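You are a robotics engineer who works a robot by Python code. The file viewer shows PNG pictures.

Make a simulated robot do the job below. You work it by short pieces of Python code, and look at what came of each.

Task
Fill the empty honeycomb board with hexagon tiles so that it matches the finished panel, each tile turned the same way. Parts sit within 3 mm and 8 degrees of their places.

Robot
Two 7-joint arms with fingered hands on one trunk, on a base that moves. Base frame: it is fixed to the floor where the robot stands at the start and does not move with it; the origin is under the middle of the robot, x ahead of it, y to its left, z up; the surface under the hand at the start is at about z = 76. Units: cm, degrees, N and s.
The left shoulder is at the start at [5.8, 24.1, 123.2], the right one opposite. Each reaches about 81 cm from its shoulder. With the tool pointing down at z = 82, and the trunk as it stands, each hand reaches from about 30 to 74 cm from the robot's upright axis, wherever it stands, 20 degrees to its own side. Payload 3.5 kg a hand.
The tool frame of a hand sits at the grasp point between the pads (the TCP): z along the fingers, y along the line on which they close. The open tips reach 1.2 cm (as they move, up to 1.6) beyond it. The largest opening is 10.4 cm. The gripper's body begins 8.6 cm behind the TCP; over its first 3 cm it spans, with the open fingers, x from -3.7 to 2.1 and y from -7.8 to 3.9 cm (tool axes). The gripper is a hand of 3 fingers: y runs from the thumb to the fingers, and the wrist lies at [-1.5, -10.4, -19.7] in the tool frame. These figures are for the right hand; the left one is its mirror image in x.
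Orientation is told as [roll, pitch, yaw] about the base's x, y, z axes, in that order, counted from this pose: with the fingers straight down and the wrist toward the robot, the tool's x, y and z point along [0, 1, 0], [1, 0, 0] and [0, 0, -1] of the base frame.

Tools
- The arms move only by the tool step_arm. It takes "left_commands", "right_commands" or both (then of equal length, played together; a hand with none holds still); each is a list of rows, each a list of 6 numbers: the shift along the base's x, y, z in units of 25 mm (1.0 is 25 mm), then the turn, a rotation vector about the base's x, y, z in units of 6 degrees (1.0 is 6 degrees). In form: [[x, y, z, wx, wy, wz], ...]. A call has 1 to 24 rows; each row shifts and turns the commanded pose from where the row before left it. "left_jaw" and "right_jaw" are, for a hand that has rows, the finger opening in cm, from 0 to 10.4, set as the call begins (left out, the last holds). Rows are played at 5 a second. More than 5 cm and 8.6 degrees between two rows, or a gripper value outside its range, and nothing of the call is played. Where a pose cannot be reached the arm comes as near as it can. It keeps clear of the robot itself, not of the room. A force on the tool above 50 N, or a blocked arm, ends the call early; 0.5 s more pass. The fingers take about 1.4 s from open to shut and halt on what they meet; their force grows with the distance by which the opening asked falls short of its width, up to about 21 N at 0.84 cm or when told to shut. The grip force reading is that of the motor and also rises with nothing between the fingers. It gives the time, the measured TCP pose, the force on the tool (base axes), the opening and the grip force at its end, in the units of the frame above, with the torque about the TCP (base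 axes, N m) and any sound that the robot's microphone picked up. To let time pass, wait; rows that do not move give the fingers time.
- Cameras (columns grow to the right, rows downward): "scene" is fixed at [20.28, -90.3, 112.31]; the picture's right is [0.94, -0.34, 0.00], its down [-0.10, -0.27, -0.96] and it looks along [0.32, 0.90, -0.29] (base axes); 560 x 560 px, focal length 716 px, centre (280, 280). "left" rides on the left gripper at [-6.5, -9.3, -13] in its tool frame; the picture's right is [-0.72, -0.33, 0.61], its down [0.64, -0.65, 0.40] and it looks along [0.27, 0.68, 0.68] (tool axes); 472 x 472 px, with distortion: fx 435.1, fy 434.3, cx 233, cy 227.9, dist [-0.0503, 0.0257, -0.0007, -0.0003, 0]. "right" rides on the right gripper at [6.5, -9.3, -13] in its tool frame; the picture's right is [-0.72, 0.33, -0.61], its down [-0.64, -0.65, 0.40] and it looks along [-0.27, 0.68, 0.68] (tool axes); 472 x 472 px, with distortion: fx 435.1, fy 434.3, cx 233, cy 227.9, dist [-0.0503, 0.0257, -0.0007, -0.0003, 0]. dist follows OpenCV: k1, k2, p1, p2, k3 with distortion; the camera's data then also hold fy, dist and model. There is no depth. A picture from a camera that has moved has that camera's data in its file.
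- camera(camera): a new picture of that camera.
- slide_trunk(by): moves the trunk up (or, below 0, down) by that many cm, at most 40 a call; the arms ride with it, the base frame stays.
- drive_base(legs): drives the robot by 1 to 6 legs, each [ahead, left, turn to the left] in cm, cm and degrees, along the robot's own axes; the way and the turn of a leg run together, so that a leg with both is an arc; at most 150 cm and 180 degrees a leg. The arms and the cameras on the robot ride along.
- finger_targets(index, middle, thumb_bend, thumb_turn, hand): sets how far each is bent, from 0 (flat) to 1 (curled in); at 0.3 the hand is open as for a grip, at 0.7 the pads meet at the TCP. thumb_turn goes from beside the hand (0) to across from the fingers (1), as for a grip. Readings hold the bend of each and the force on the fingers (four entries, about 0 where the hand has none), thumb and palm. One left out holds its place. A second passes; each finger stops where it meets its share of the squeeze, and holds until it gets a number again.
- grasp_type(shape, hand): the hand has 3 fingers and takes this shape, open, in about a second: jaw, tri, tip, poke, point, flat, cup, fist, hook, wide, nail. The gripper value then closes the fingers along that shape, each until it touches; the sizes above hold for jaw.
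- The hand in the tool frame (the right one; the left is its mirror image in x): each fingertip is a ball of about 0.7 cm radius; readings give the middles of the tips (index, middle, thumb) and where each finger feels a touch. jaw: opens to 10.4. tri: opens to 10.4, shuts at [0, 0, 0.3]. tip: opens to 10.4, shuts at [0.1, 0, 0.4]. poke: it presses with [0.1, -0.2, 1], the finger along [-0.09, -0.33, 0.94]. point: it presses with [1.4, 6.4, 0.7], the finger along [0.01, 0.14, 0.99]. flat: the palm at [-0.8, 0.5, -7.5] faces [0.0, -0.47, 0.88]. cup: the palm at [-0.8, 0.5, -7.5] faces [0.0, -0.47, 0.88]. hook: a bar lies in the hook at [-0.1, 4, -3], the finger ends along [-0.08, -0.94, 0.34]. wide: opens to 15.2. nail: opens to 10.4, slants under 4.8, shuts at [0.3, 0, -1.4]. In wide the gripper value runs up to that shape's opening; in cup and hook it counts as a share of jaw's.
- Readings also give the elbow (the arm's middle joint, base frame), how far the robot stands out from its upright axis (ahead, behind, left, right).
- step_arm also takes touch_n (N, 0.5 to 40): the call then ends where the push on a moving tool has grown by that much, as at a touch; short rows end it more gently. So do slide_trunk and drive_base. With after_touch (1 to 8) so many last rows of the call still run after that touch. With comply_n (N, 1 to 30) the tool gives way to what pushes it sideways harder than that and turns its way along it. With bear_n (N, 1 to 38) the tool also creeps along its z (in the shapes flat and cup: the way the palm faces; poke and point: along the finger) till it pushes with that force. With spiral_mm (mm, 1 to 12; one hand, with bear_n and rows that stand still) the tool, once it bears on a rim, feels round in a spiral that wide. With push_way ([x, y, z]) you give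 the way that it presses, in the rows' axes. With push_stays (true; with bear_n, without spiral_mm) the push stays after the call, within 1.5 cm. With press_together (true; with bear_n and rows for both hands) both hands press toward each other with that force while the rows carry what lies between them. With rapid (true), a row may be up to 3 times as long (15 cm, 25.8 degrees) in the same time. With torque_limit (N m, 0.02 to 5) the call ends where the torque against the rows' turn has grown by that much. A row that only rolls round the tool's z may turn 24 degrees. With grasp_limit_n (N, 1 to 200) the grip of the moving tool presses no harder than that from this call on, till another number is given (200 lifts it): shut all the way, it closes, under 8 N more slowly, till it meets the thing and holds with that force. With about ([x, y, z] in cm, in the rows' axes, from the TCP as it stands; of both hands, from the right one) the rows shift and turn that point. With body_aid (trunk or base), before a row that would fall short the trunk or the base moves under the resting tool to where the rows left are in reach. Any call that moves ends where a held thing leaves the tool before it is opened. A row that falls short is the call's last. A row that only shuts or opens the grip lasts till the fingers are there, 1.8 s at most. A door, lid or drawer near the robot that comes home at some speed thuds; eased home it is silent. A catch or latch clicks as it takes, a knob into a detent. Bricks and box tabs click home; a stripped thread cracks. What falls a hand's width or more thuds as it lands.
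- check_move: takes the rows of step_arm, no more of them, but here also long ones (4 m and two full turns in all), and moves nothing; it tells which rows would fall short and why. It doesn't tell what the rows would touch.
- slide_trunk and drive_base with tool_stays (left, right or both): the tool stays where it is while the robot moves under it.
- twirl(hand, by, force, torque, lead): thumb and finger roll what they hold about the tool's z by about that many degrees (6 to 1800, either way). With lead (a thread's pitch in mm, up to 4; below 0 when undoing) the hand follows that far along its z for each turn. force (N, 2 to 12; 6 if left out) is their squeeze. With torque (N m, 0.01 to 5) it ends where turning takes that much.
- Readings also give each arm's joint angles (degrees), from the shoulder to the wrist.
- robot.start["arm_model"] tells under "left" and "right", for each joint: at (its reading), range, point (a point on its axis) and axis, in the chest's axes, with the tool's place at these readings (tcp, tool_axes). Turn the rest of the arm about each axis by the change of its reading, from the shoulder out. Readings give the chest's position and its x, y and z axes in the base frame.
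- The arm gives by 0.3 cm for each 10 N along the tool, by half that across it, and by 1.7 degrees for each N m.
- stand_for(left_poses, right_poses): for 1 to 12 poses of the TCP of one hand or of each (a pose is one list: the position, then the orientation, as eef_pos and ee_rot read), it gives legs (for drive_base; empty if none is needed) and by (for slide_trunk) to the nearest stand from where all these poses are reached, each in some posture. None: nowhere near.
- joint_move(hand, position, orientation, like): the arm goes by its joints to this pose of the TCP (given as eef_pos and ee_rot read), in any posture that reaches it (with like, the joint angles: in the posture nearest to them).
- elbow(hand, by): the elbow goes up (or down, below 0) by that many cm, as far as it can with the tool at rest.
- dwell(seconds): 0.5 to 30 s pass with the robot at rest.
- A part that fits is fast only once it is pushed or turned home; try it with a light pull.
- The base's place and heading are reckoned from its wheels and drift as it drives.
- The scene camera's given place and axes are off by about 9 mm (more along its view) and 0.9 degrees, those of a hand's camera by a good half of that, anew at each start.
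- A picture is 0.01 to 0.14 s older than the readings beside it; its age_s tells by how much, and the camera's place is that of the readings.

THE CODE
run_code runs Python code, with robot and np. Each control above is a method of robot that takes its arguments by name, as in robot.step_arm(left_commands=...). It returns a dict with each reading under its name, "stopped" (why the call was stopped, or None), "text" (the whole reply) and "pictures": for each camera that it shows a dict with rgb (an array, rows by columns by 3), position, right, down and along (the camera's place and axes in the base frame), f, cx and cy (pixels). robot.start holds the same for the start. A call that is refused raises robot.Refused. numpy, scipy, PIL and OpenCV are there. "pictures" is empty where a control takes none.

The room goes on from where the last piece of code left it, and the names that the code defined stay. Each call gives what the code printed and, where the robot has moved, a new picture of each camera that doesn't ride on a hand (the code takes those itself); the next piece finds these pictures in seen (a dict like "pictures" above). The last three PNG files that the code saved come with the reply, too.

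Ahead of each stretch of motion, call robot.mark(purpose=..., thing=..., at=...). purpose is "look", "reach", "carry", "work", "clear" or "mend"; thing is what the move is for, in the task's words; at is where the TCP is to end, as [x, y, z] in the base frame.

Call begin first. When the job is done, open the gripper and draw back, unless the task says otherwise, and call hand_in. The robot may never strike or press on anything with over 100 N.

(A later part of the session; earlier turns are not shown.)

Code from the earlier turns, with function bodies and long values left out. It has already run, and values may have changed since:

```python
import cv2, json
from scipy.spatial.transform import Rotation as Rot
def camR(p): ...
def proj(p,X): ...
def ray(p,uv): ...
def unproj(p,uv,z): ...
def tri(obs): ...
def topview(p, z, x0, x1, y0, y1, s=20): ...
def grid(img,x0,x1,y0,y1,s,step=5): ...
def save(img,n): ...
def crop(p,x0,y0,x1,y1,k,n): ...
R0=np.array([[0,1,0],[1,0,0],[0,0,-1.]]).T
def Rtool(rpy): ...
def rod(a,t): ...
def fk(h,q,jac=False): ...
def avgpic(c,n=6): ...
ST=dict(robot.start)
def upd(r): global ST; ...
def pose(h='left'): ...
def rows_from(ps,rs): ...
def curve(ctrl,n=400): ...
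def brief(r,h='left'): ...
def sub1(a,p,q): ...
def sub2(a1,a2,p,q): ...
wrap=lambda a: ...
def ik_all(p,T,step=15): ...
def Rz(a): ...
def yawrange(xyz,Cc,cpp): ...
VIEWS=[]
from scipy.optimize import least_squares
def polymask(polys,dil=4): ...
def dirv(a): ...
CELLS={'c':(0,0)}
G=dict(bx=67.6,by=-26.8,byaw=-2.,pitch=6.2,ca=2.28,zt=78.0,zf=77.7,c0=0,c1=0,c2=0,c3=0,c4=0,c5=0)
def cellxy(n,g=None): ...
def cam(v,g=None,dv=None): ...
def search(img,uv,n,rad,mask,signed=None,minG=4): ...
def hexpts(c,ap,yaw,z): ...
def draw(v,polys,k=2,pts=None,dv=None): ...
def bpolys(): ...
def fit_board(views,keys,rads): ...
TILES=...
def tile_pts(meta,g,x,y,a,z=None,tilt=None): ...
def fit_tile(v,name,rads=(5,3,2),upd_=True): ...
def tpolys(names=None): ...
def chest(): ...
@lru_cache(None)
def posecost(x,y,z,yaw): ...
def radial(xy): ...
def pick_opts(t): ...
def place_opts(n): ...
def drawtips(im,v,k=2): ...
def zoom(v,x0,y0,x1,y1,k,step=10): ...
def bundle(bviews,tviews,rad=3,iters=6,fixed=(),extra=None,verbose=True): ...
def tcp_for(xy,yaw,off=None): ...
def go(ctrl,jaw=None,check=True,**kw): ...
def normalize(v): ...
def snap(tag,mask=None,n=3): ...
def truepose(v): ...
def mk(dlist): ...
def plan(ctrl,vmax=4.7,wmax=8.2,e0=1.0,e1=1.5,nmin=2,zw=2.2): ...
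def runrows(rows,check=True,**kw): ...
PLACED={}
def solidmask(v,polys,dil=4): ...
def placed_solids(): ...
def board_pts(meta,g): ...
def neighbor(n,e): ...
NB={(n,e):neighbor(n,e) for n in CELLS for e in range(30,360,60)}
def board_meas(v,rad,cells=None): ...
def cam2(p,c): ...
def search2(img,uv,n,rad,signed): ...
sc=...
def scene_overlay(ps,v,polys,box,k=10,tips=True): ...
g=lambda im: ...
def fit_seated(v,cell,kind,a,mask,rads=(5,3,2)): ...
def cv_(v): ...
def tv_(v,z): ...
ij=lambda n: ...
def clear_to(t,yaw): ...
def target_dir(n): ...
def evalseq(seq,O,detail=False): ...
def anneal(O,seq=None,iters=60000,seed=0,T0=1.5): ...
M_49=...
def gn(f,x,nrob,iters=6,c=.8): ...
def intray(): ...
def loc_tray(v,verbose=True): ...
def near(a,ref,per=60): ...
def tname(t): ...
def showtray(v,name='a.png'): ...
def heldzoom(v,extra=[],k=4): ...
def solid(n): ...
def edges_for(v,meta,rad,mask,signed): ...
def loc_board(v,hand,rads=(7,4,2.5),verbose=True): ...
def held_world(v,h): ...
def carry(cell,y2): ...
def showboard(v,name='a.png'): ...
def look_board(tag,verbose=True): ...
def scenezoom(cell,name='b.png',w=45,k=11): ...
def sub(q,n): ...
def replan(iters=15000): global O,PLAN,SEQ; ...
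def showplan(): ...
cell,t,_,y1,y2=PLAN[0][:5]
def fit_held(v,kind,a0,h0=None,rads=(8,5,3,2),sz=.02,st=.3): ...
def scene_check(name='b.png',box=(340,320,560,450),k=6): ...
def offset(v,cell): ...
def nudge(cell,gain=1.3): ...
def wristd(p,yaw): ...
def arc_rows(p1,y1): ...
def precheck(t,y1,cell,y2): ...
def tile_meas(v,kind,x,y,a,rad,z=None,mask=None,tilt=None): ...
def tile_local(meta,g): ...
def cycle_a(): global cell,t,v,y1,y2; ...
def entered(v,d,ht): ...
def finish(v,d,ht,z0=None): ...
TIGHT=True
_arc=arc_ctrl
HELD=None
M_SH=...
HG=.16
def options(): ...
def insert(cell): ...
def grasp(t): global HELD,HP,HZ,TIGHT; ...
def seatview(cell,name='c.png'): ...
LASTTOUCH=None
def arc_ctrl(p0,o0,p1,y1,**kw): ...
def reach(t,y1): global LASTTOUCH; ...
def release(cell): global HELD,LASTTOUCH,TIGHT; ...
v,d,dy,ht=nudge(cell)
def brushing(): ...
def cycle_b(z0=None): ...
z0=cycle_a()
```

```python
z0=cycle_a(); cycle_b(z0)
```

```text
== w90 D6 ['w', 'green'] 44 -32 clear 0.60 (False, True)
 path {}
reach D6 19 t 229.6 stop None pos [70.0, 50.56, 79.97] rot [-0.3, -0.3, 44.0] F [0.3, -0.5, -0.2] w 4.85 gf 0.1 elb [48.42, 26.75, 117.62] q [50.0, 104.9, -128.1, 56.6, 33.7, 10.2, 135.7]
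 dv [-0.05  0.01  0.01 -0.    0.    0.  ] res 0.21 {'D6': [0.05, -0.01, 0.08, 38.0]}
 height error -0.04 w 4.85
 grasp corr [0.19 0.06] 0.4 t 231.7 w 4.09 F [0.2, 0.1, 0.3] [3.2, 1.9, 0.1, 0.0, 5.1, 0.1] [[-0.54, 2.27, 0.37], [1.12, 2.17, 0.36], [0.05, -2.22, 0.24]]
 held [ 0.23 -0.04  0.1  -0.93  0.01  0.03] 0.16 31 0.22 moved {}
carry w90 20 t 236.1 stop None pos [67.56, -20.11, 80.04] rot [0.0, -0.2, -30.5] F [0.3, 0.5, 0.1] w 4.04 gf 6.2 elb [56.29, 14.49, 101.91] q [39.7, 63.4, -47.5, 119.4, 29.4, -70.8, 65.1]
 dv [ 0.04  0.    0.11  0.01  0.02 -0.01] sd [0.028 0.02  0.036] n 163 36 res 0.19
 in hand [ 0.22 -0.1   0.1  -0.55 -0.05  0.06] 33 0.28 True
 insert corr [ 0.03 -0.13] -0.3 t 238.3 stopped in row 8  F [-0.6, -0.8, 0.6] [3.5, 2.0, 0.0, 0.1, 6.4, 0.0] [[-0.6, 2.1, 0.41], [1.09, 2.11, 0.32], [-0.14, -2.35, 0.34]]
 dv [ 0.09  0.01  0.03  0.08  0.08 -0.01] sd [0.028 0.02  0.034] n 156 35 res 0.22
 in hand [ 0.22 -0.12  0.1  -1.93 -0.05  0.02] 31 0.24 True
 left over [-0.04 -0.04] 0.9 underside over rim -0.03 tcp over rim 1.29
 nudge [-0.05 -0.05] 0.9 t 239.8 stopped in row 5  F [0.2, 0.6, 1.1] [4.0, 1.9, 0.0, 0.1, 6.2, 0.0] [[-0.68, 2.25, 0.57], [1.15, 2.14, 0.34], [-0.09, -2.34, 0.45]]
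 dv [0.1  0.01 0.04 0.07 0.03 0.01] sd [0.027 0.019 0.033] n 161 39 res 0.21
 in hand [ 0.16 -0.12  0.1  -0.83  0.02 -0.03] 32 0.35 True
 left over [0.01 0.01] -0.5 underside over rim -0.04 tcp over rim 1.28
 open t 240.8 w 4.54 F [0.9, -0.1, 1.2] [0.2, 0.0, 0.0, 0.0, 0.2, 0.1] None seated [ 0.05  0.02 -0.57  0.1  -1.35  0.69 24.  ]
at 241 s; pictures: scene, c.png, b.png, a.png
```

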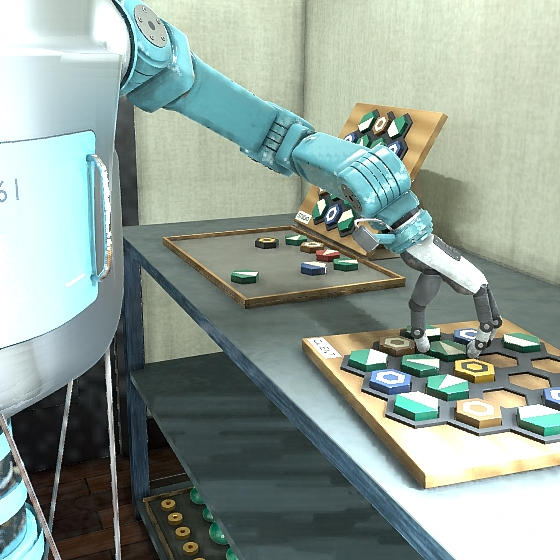

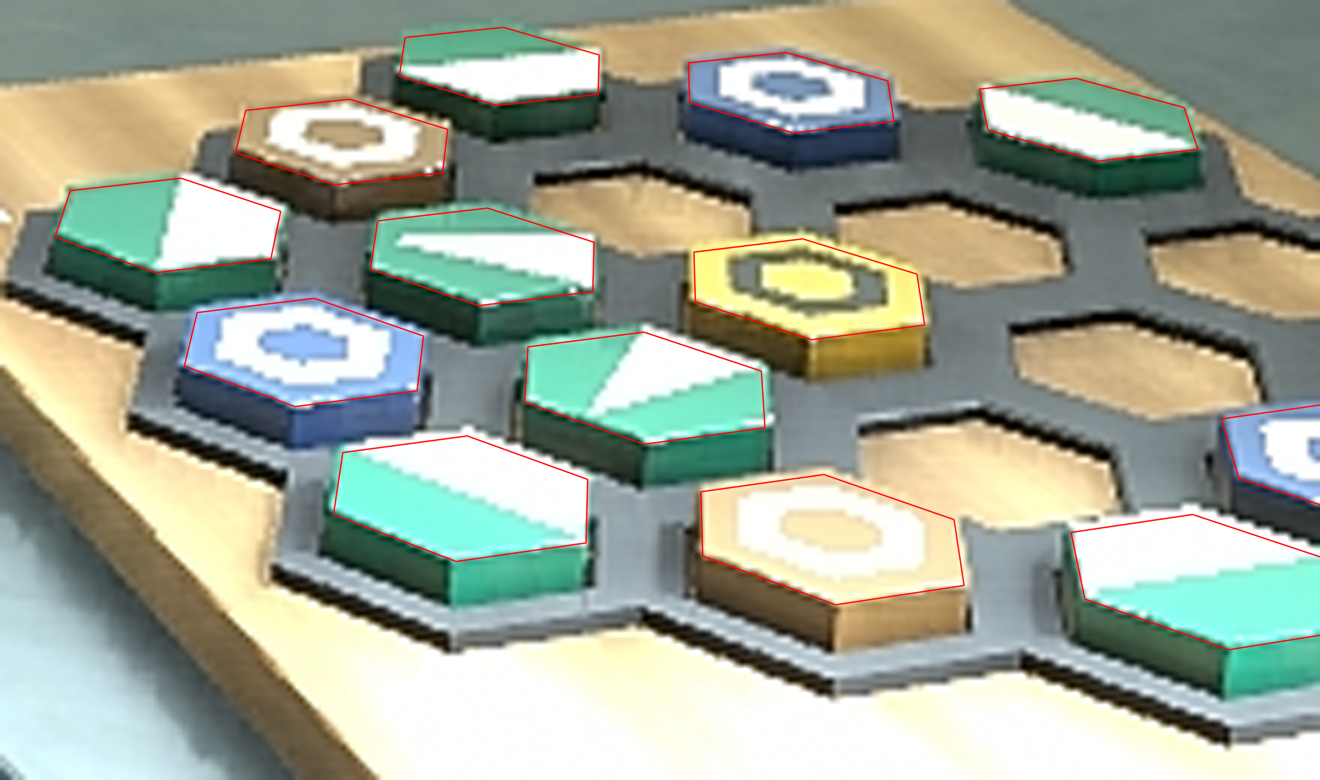

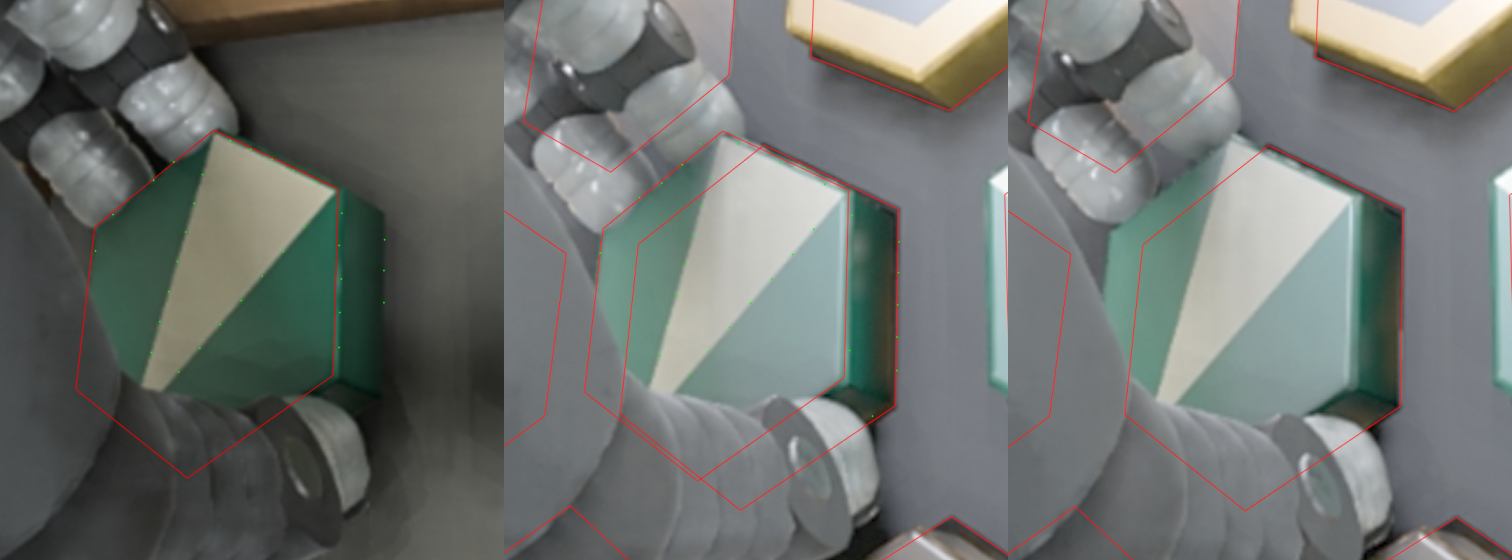

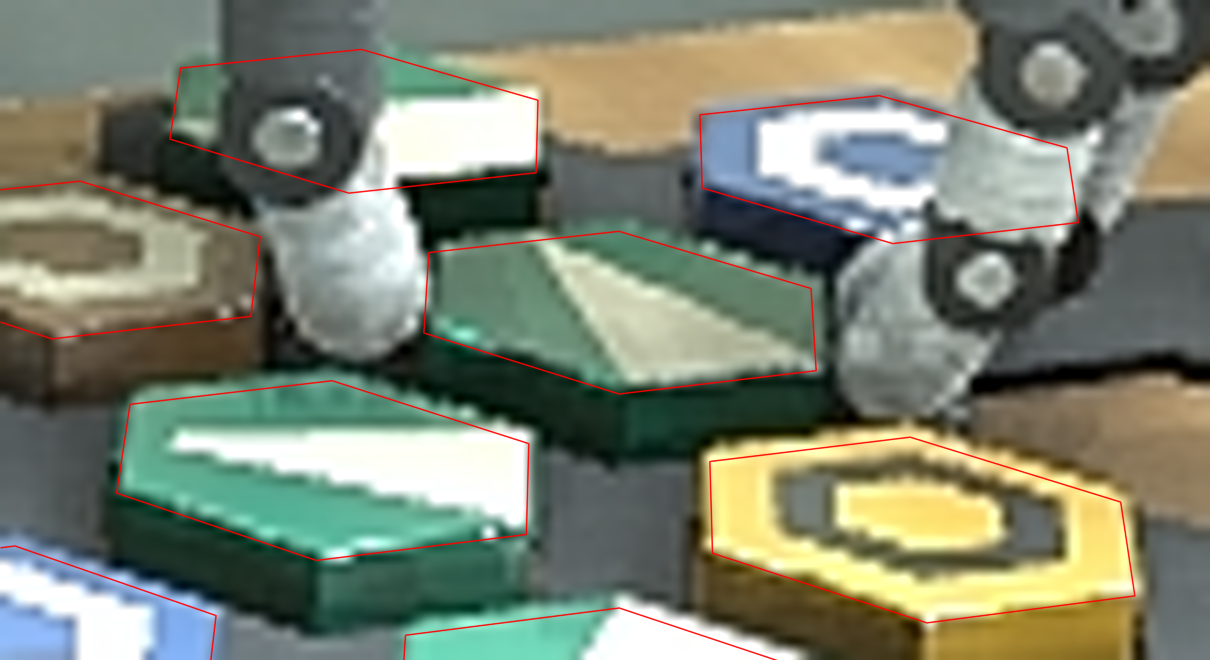

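```python
def entered(v,d,ht):
    top=truepose(v)[0][2]-G['zt']; n=np.linalg.norm(d)
    return (ht<-.08 and n<.18) or (top<1.305 and n<.09)
z0=cycle_a(); cycle_b(z0)
```

```text
== w30 A2 ['w', 'green'] 93 -32 clear 2.98 (False, True)
 path {}
reach A2 19 t 244.9 stop None pos [53.63, 21.86, 80.16] rot [-0.1, 0.0, 92.9] F [-0.8, 0.4, 0.1] w 4.64 gf 0.1 elb [46.06, 27.41, 121.6] q [52.9, 115.3, -98.5, 136.6, 53.1, -78.1, 172.9]
 dv [-0.08 -0.01 -0.   -0.    0.01  0.  ] res 0.13 {'A2': [0.08, 0.01, -0.3, 37.0]}
 height error -0.21 w 4.91
 grasp corr [ 0.08 -0.03] -0.3 t 248.1 w 3.93 F [0.2, 1.0, 0.5] [3.4, 2.3, 0.0, 0.0, 5.4, 0.1] [[-0.63, 2.2, 0.39], [1.11, 2.12, 0.42], [0.0, -2.33, 0.25]]
 held [ 0.17 -0.05  0.25  0.15 -0.01  0.04] 0.1 29 0.12 moved {}
carry w30 19 t 252.4 stop None pos [73.09, -23.42, 80.17] rot [0.2, 0.2, -31.7] F [-0.3, 0.0, 0.0] w 3.88 gf 5.9 elb [60.15, 9.9, 107.11] q [73.0, 61.9, -82.2, 103.6, 38.8, -58.7, 67.4]
 dv [ 0.07 -0.04  0.03 -0.03 -0.03 -0.05] sd [0.025 0.018 0.035] n 97 28 res 0.28
 in hand [ 0.15 -0.11  0.25  0.26  0.01  0.04] 33 0.18 True
 insert corr [-0.13  0.13] 0.0 t 254.7 stopped in row 9  F [-0.5, -0.5, 0.5] [3.8, 2.5, 0.0, 0.0, 5.8, 0.1] [[-0.78, 2.27, 0.61], [1.14, 2.09, 0.42], [-0.01, -2.26, 0.41]]
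 dv [ 0.05 -0.03  0.01 -0.03  0.   -0.08] sd [0.025 0.017 0.035] n 103 28 res 0.30
 in hand [ 0.14 -0.12  0.25  0.28  0.    0.01] 31 0.15 True
 left over [-0.03 -0.09] 0.1 underside over rim -0.19 tcp over rim 1.27
 open t 255.7 w 4.57 F [1.1, 0.9, 0.5] [0.0, 0.1, 0.1, 0.0, 0.1, 0.0] None seated [-0.2   0.07 -0.16  0.3   1.12  1.25 26.  ]
at 256 s; pictures: scene, c.png, b.png, a.png
```

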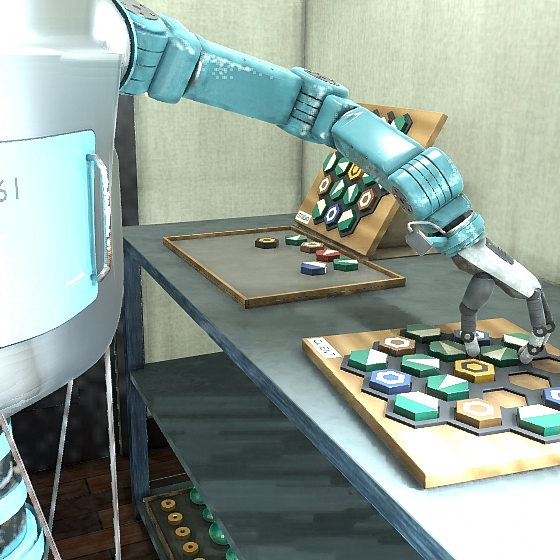

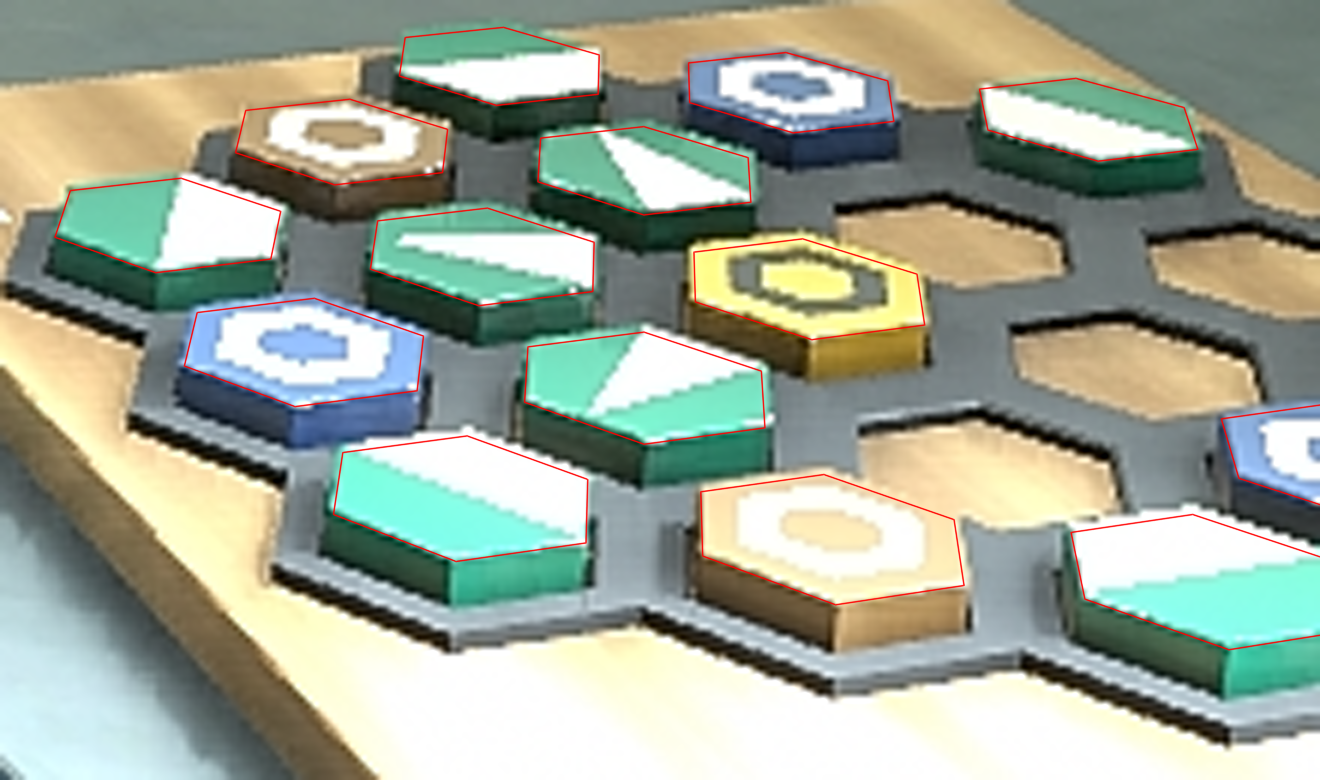

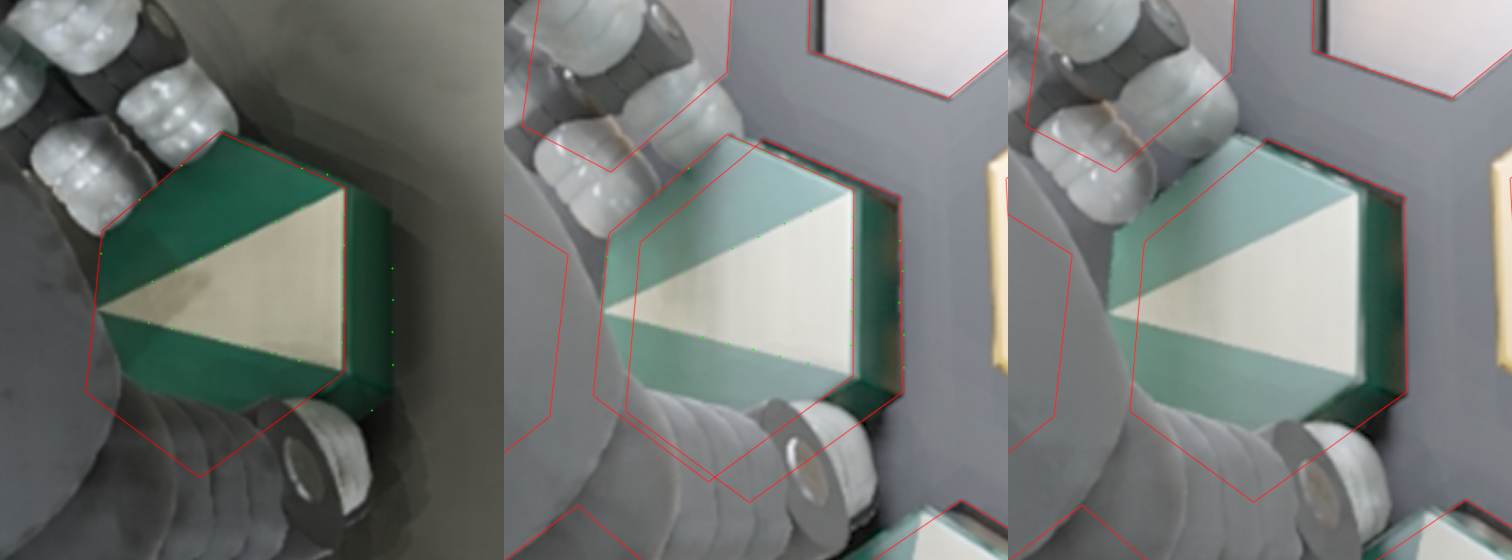

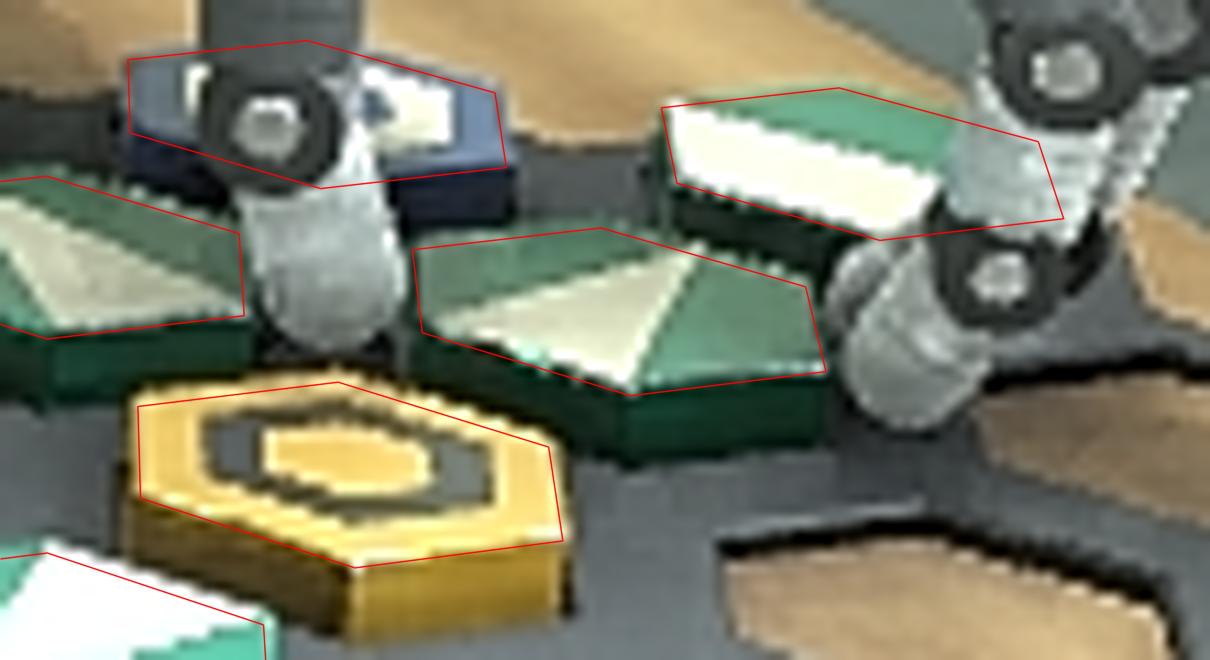

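```python
z0=cycle_a(); cycle_b(z0)
```

```text
== w270 D2 ['w', 'green'] -81 28 clear 0.42 (False, True)
 path {}
reach D2 15 t 259.1 stop None pos [72.91, 24.04, 79.9] rot [0.1, 0.1, -80.7] F [0.0, -0.1, -0.4] w 4.63 gf 0.0 elb [49.39, 26.6, 113.03] q [98.6, 102.3, -128.3, 54.0, 156.9, -67.5, -112.4]
 dv [-0.05 -0.03  0.04 -0.02  0.02  0.01] res 0.18 {'C2': [0.01, 0.03, 0.01, 38.0], 'D2': [0.04, 0.01, -0.26, 38.0]}
 height error 0.04 w 4.94
 grasp corr [0.18 0.07] -0.3 t 261.6 w 4.04 F [-0.3, 0.2, 0.0] [2.9, 1.7, 0.0, 0.1, 4.6, 0.0] [[-0.51, 2.18, 0.4], [1.03, 2.21, 0.38], [-0.06, -2.35, 0.43]]
 held [ 0.19 -0.11  0.19  0.28 -0.03 -0.02] 0.21 33 0.39 moved {}
STOPPED stopped in row 18 (left hand): the held thing left the tool; the commanded pose is now the measured one
carry w270 18 t 266.2 stop stopped in row 18 (left hand): the held thing left the tool; the commanded pose is now the measured one pos [67.45, -31.97, 81.92] rot [-0.1, 0.1, 27.3] F [0.3, -0.5, -1.0] w 2.52 gf 0.0 elb [58.57, -7.35, 102.67] q [74.6, 27.3, -75.5, 84.6, 35.6, -109.7, 119.1]
Traceback (most recent call last):
  File "code79", line 2, in <module>
    z0=cycle_a(); cycle_b(z0)
                  ~~~~~~~^^^^
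  File "code76", line 4, in cycle_b
    v=carry(cell,y2); v,d,dy,ht=insert(cell)
  File "code39", line 50, in carry
    r=runrows(rows,False); print('carry',cell,len(rows),end=' '); brief(r); assert not r['stopped']
                                                                                   ^^^^^^^^^^^^^^^^
AssertionError
at 266 s; pictures: scene, a.png, c.png
```

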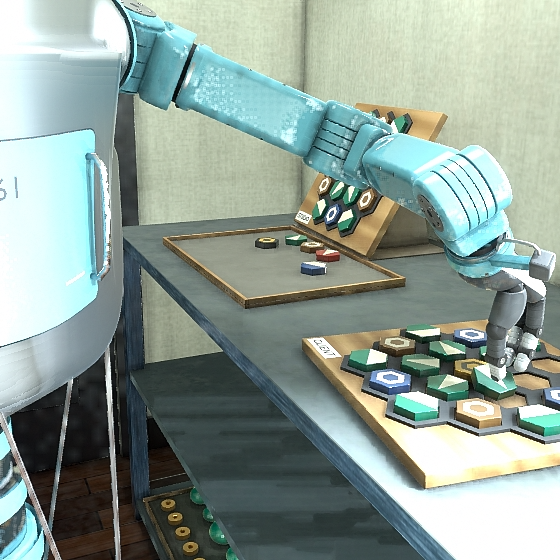

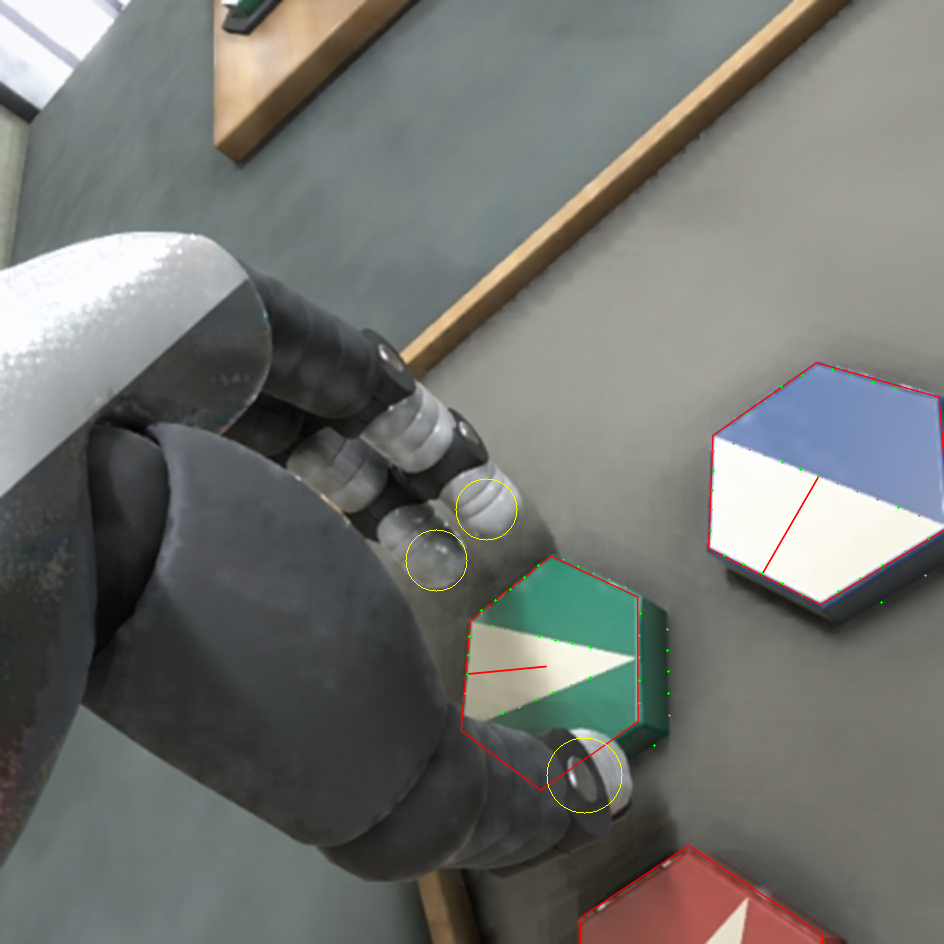

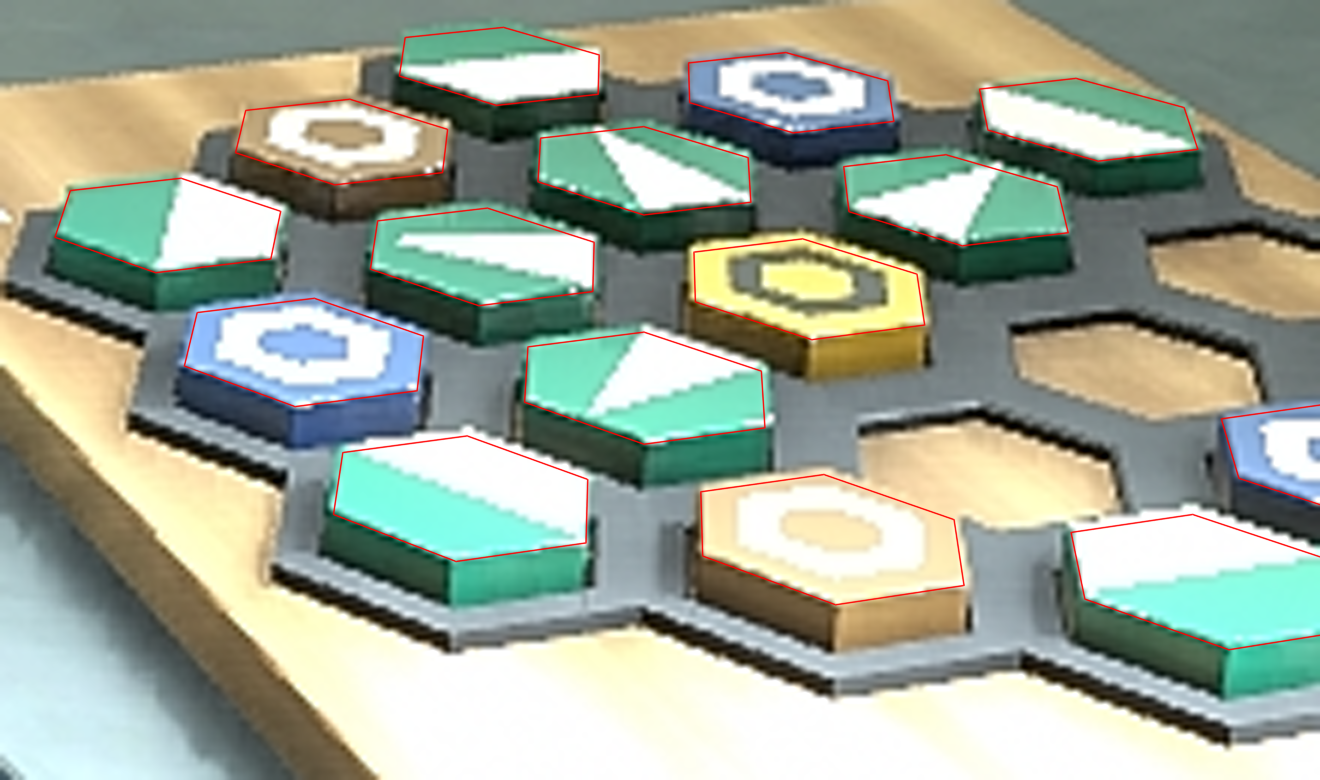

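```python
HELD=None
v=snap('m1',M_SH); v['dv']=np.zeros(6); print(ST['left_grip_width'],ST['left_fingertips'],truepose(v),ST['text'][-400:])
save(g(draw(v,bpolys())),'a.png'); ps=avgpic('scene',6); crop(ps,440,335,560,430,10,'b.png'); save(z0,'c.png')
```

```text
2.52 [[-0.61, 1.88, 0.35], [1.15, 1.91, 0.39], [0.01, -1.97, 0.28]] (array([ 67.45452216, -31.95028651,  81.82198318]), array([-0.10457088,  0.15400162, 27.30918204])) taken
at 267 s; pictures: a.png, b.png, c.png
```

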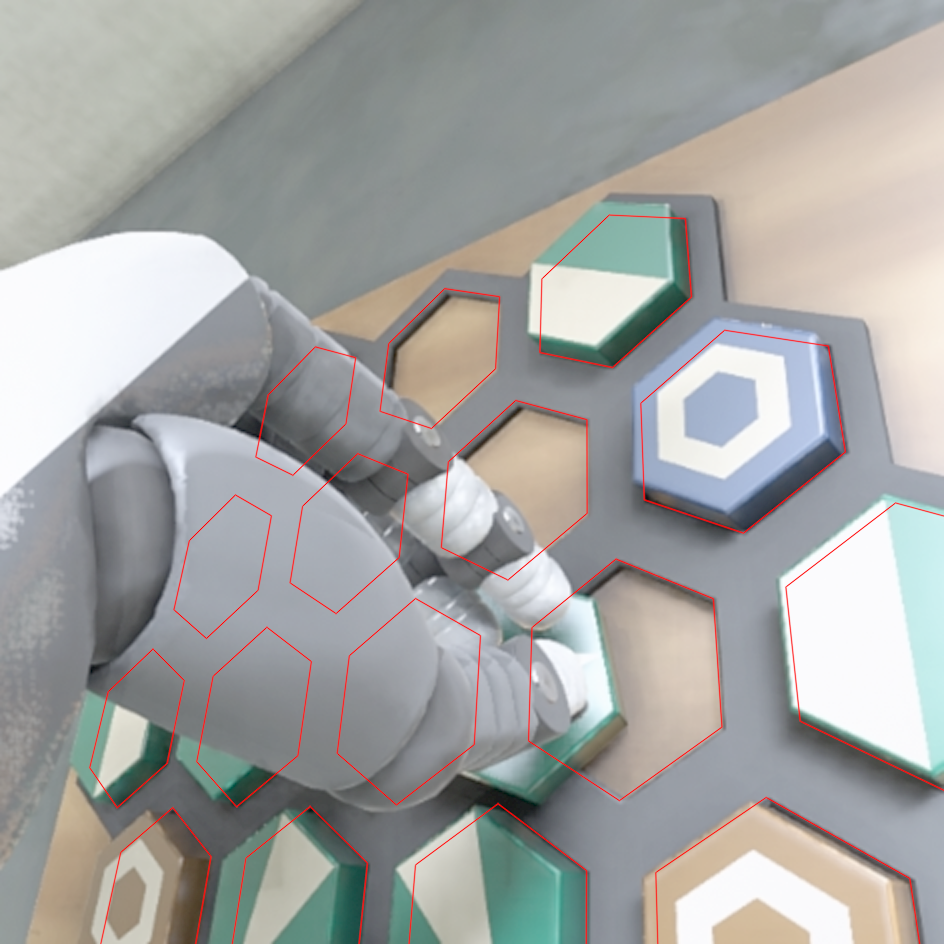

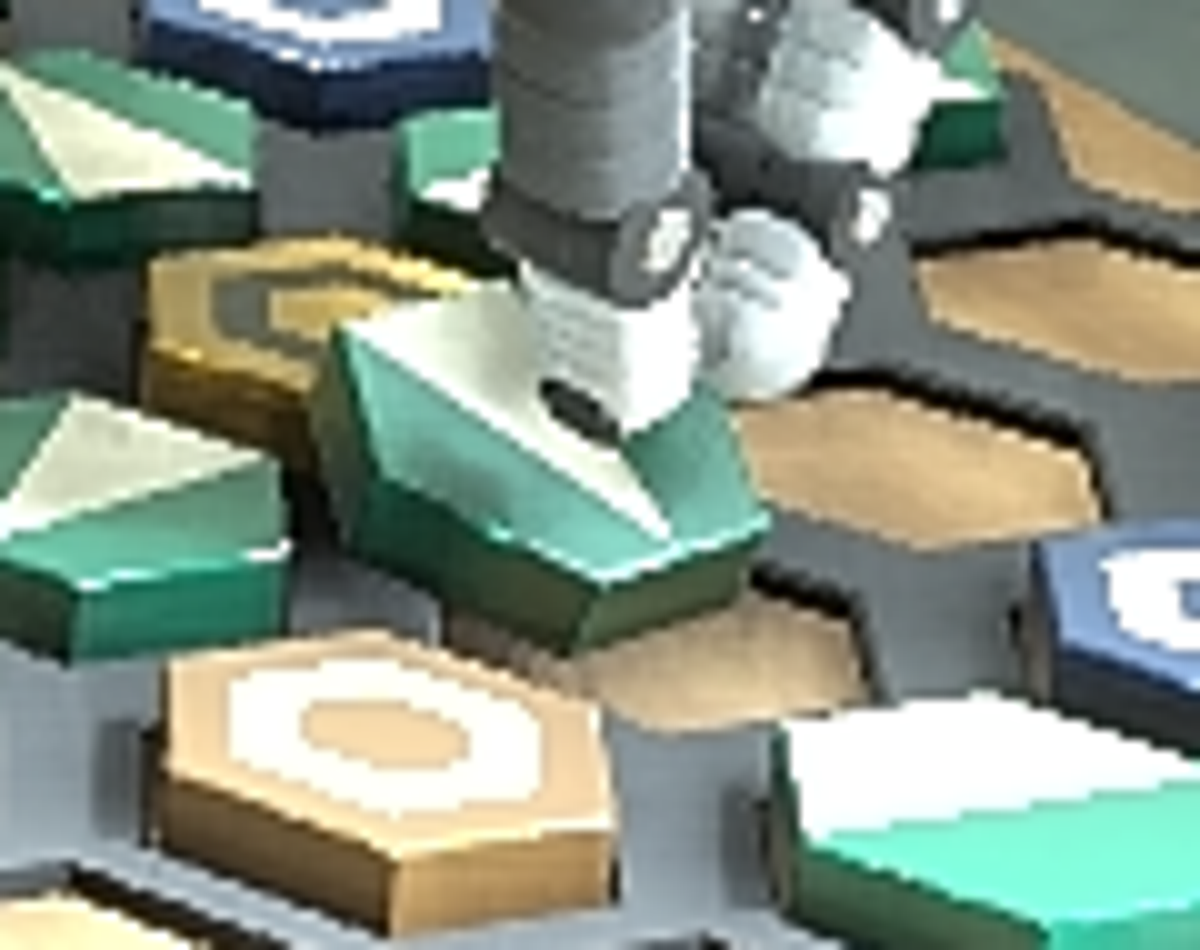

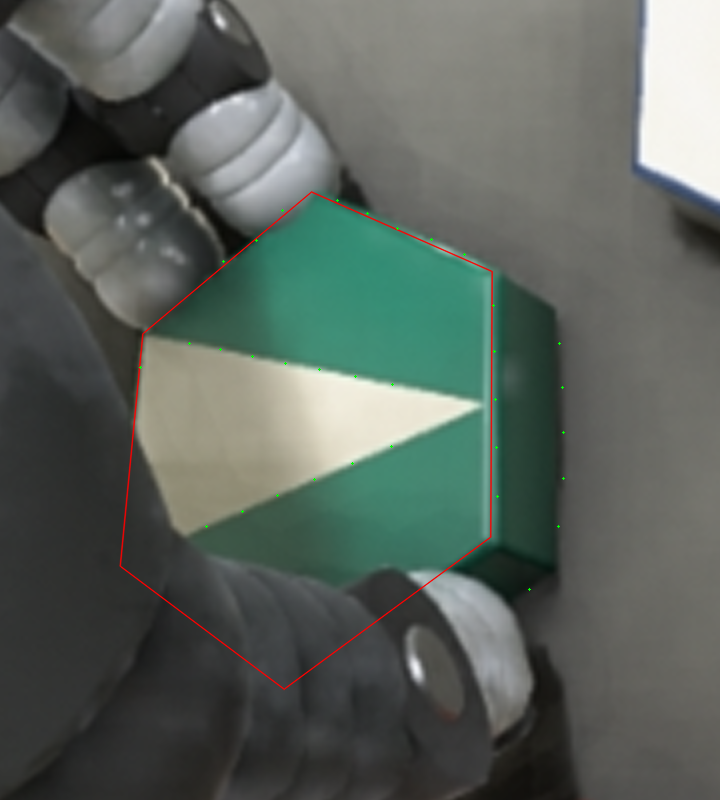

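```python
loc_board(v,M_SH|polymask([[(460,590),(600,585),(640,720),(545,815),(440,780)]]))
sp=cam2(ps,sc); hp=cam(v,dv=v['dv'])
def Rt(q): return Rot.from_rotvec([q[4],q[5],0],degrees=True).as_matrix()@Rz(q[3])
def vert(q,ang,bot=0,ap=2.17): return np.array(q[:3])+Rt(q)@np.r_[ap/np.cos(np.pi/6)*dirv(ang),-1.22*bot]
so={(30,0):(343,325),(90,0):(378,472),(150,0):(605,585),(210,0):(772,520),(150,1):(575,652),(90,1):(350,545),(30,1):(312,420)}
ho={(210,0):(592,598),(150,0):(620,713),(90,0):(528,778),(150,1):(628,721),(90,1):(541,803)}
def f(q):
    r_=[proj(sp,vert(q,*k))-(np.array(u)/10-.5+[440,335]) for k,u in so.items()]+[(proj(hp,vert(q,*k))-(np.array(u)/2-.25))*.5 for k,u in ho.items()]
    r_.append(proj(sp,q[:3]+Rt(q)@[-1.9,0,0])-(np.array((668,538))/10-.5+[440,335]))
    return np.concatenate(r_)
s=least_squares(f,[67.4,-30,79.7,88,15,0]); q=s.x; print(q.round(2),s.fun.round(1))
print('cell',cellxy('w270'),'yellow',cellxy('c'),'zt',G['zt'])
for a_ in range(30,360,60): print(a_,vert(q,a_).round(2),vert(q,a_,1).round(2))
pol=[np.array([vert(q,a_,b_) for a_ in range(30,360,60)]) for b_ in(0,1)]
save(scene_overlay(ps,v,pol,(440,335,560,430),10,False),'b.png'); save(g(draw(v,pol,k=4,dv=v['dv'])[1000:1750,750:1550]),'a.png')
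```

```text
dv [ 0.03  0.01  0.03  0.09 -0.02  0.01] sd [0.02  0.016 0.032] n 114 38 res 0.20
[ 67.34 -30.45  79.69  99.98  17.     2.49] [ 0.   0.2  0.9  0.  -0.  -0.9 -0.   0.8 -0.5  0.8  0.4  1.1 -0.  -1.   0.6 -0.3 -0.9 -1.5 -0.8  2.7  0.   0.3  0.1 -0.8  0.4 -0.2]
cell [ 67.43787639 -32.28278081] yellow [ 67.60461101 -26.06119808] zt 78.10253680629614
30 [ 65.74 -28.62  80.32] [ 65.69 -28.27  79.15]
90 [ 64.87 -30.88  79.67] [ 64.82 -30.53  78.5 ]
150 [ 66.47 -32.71  79.04] [ 66.41 -32.35  77.87]
210 [ 68.93 -32.28  79.06] [ 68.88 -31.92  77.89]
270 [ 69.81 -30.02  79.71] [ 69.75 -29.66  78.54]
330 [ 68.21 -28.19  80.34] [ 68.16 -27.84  79.17]
at 267 s; pictures: b.png, a.png
```

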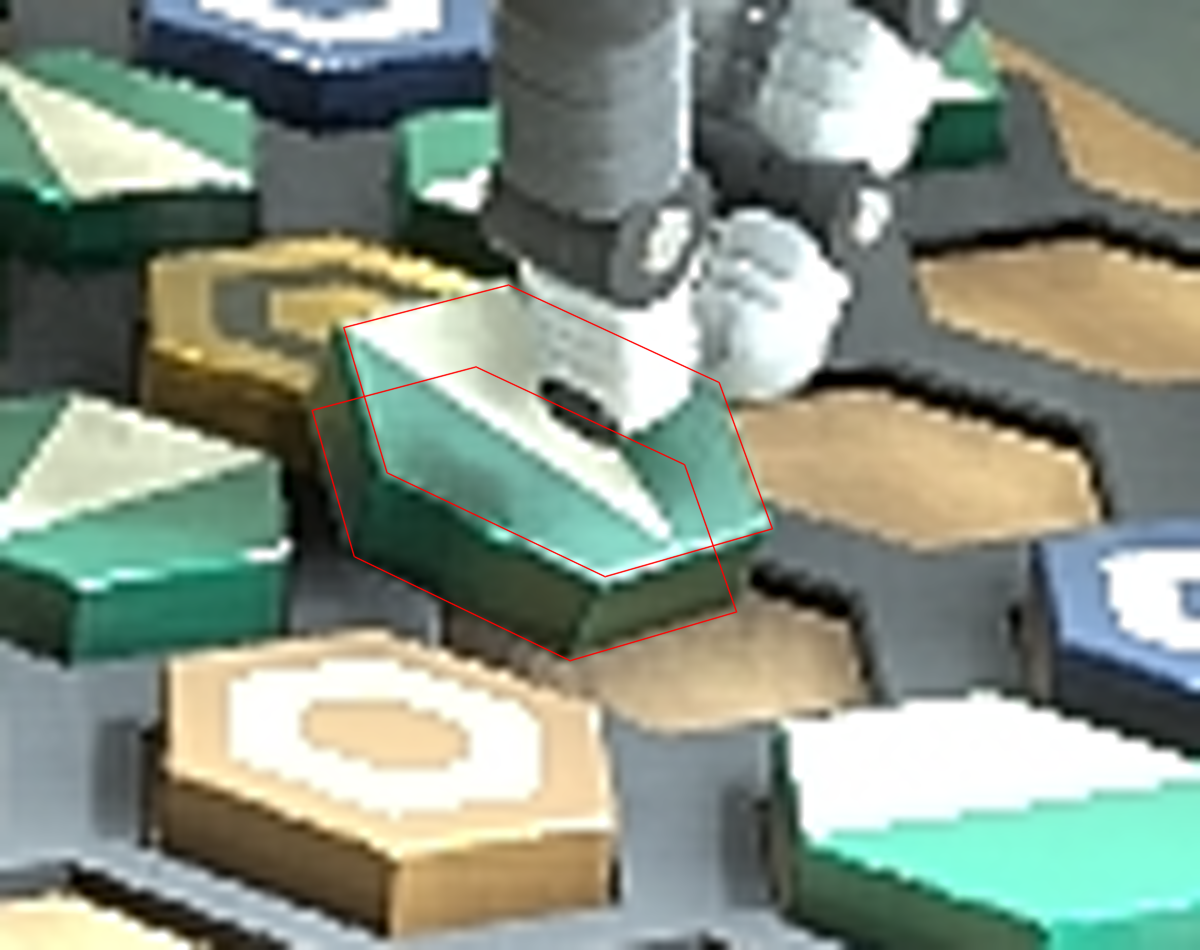

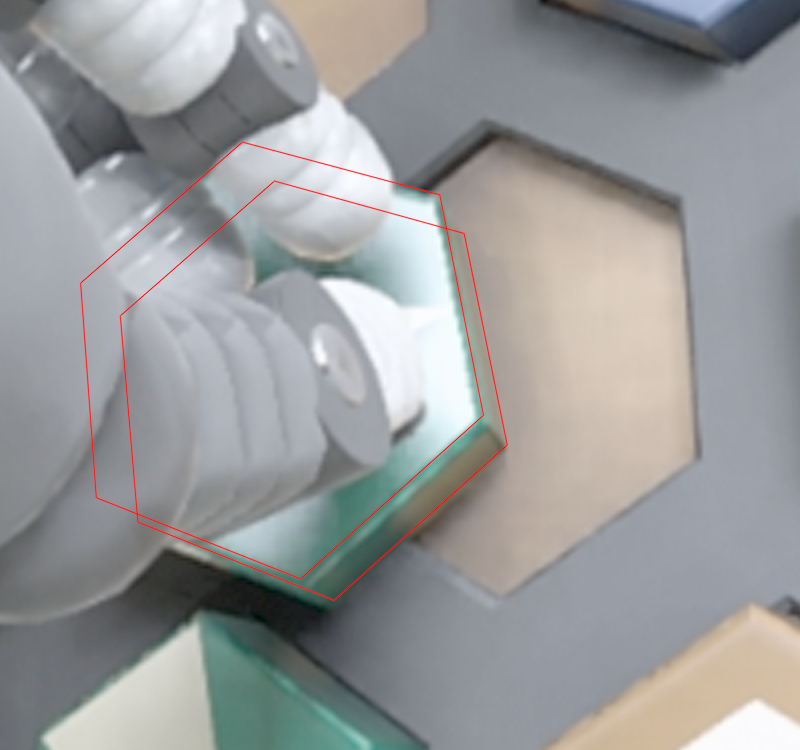

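```python
def regrip_pose(q,e,hz,up=0.):
    Rq=Rt(q); T=Rq@Rz(e)@R0; p=np.array(q[:3])-T@np.array([.15,0,hz+up])
    return p,Rot.from_matrix(T@R0.T).as_euler('xyz',degrees=True),T
def ground(xy):
    for n in CELLS:
        d=np.array(xy)-cellxy(n); m=max(d@dirv(e+G['byaw']) for e in range(30,360,60))
        if n in PLACED and m<2.25: return G['zt']+.95,n
        if m<2.25: return G['zt']-.3,n
    return G['zt'],'grid'
Cc,cpp=chest(); tp,to=truepose(v)
for e in(-60,-120,-180):
    p_,o_,T=regrip_pose(q,e,.12); print('e',e,p_.round(2),o_.round(1))
    for nm,X in [('index nail',(-.85,3.35,1.22)),('middle nail',(.7,3.25,1.2)),('thumb nail',(-.3,-3.7,1.17)),('thumb tip',(0,-3.2,1.1)),('index held',(-.85,2.9,1.22)),('middle held',(.7,2.8,1.2))]:
        w_=p_+T@X; gz,nn=ground(w_[:2]); print('   ',nm,w_.round(2),nn,'clear %.2f'%(w_[2]-gz))
    o,d=ik_all(Cc.T@(p_-cpp),Cc.T@T,10); print('   d %.1f'%d,[(round(m),round((Cc@e_+cpp)[2]),int(q_[5])) for m,q_,e_ in o][:14])
    ph,oh,_=regrip_pose(q,e,.12,1.8); rows,_q=plan([np.r_[tp,to],np.r_[ph+[0,0,.5],oh],np.r_[ph,oh],np.r_[p_,o_]],vmax=1.5)
    print('  ',robot.check_move(left_commands=rows)['text'].split('\n')[0])
```

```text
e -60 [ 67.44 -30.6   79.76] [14.7 -8.9 38.8]
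    index nail [ 70.51 -28.78  78.9 ] grid clear 0.80
    middle nail [ 69.44 -27.72  79.3 ] grid clear 1.20
    thumb nail [ 64.73 -32.76  78.  ] grid clear -0.10
    thumb tip [ 64.93 -32.26  78.22] w270 clear 0.41
    index held [ 70.16 -29.06  78.83] grid clear 0.73
    middle held [ 69.1  -28.    79.23] grid clear 1.13
   d 54.0 [(7, 113, -91), (17, 112, -96), (14, 110, -101), (9, 108, -106), (4, 106, -110), (1, 105, -114), (1, 95, -113), (6, 95, -109), (2, 96, -104)]
   every row is in reach
e -120 [ 67.29 -30.62  79.76] [ 15.2   8.1 -18.9]
    index nail [ 70.08 -32.11  77.91] grid clear -0.20
    middle nail [ 70.53 -30.68  78.34] grid clear 0.24
    thumb nail [ 63.67 -29.36  79.09] w210 clear 0.03
    thumb tip [ 64.25 -29.27  79.16] w210 clear 0.11
    index held [ 69.66 -31.96  77.97] w270 clear 0.17
    middle held [ 70.11 -30.54  78.41] grid clear 0.30
   d 45.0 [(7, 119, -60), (17, 116, -67), (27, 114, -73), (36, 111, -79), (31, 109, -83), (27, 106, -88), (23, 104, -92), (19, 101, -95), (16, 99, -99), (13, 96, -101), (12, 94, -103), (11, 92, -103), (12, 90, -102), (15, 89, -99)]
   every row is in reach
e -180 [ 67.2  -30.51  79.8 ] [  0.5  17.2 -79.9]
    index nail [ 66.86 -33.45  77.64] w270 clear -0.16
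    middle nail [ 68.38 -33.1   77.7 ] w270 clear -0.10
    thumb nail [ 66.23 -26.74  79.77] c clear 0.72
    thumb tip [ 66.61 -27.18  79.69] c clear 0.64
    index held [ 66.79 -33.03  77.77] w270 clear -0.03
    middle held [ 68.3  -32.67  77.83] w270 clear 0.03
   d 47.1 [(7, 119, -31), (17, 116, -37), (27, 114, -42), (37, 112, -48), (47, 110, -53), (57, 108, -58), (52, 106, -62), (47, 104, -67), (42, 102, -72), (37, 100, -77), (32, 97, -82), (27, 95, -88), (22, 93, -93), (17, 92, -98)]
   every row is in reach
at 267 s; pictures: scene
```

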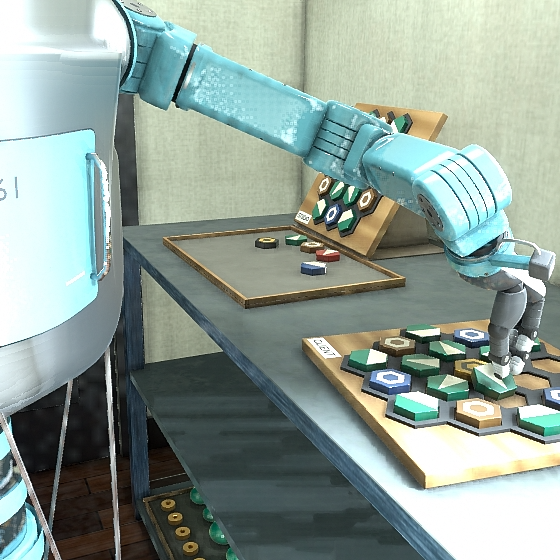

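```python
import inspect
brief(ST); print(ST.keys())
v=VIEWS[-1]; print(v.keys(), v['dv'])
def tilepolys(q):
    top=np.array([vert(q,a) for a in range(30,390,60)]); bot=np.array([vert(q,a,1) for a in range(30,390,60)]); return [top,bot]
pp=avgpic('left',4); save(cv2.resize(g(pp['rgb']),None,fx=2,fy=2,interpolation=cv2.INTER_CUBIC),'a.png')
seatview('w270','c.png')
```

```text
t 266.2 stop None pos [67.45, -31.97, 81.92] rot [-0.1, 0.1, 27.3] F [0.3, -0.5, -1.0] w 2.52 gf 0.0 elb [58.57, -7.35, 102.67] q [74.6, 27.3, -75.5, 84.6, 35.6, -109.7, 119.1]
dict_keys(['stopped', 'text', 't', 'left_eef_pos', 'left_ee_rot', 'left_force', 'left_moment', 'left_grip_width', 'left_grip_force', 'left_shape', 'left_bend', 'left_finger forces', 'left_fingertips', 'left_joint angles', 'left_elbow', 'right_eef_pos', 'right_ee_rot', 'right_force', 'right_moment', 'right_grip_width', 'right_grip_force', 'right_shape', 'right_bend', 'right_finger forces', 'right_fingertips', 'right_joint angles', 'right_elbow', 'trunk travel left (down, up)', 'robot x, y, heading', 'stands out', 'chest position', 'chest axes', 'pictures', 'arm_model', "right joints allow a turn about the tool's z of", 'taken', "left joints allow a turn about the tool's z of", 'stopped in row 14 (left hand)', 'left_mean force', 'left_touch', 'right_mean force', 'stopped in row 7 (left hand)', 'stopped in row 5 (left hand)', 'stopped in row 9 (left hand)', 'stopped in row 6 (left hand)', 'stopped in row 8 (left hand)', 'stopped in row 4 (left hand)', 'stopped in row 18 (left hand)'])
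dict_keys(['position', 'right', 'down', 'along', 'f', 'cx', 'cy', 'fy', 'dist', 'model', 'age_s', 'rgb', 'tcp', 'rpy', 'tag', 'tips', 'raw', 'T', 'mask', 'dv', 'placed', 'bm', 'sd']) [ 0.02508378  0.00634606  0.02521123  0.09019294 -0.02325367  0.00763318]
at 267 s; pictures: a.png, c.png
```

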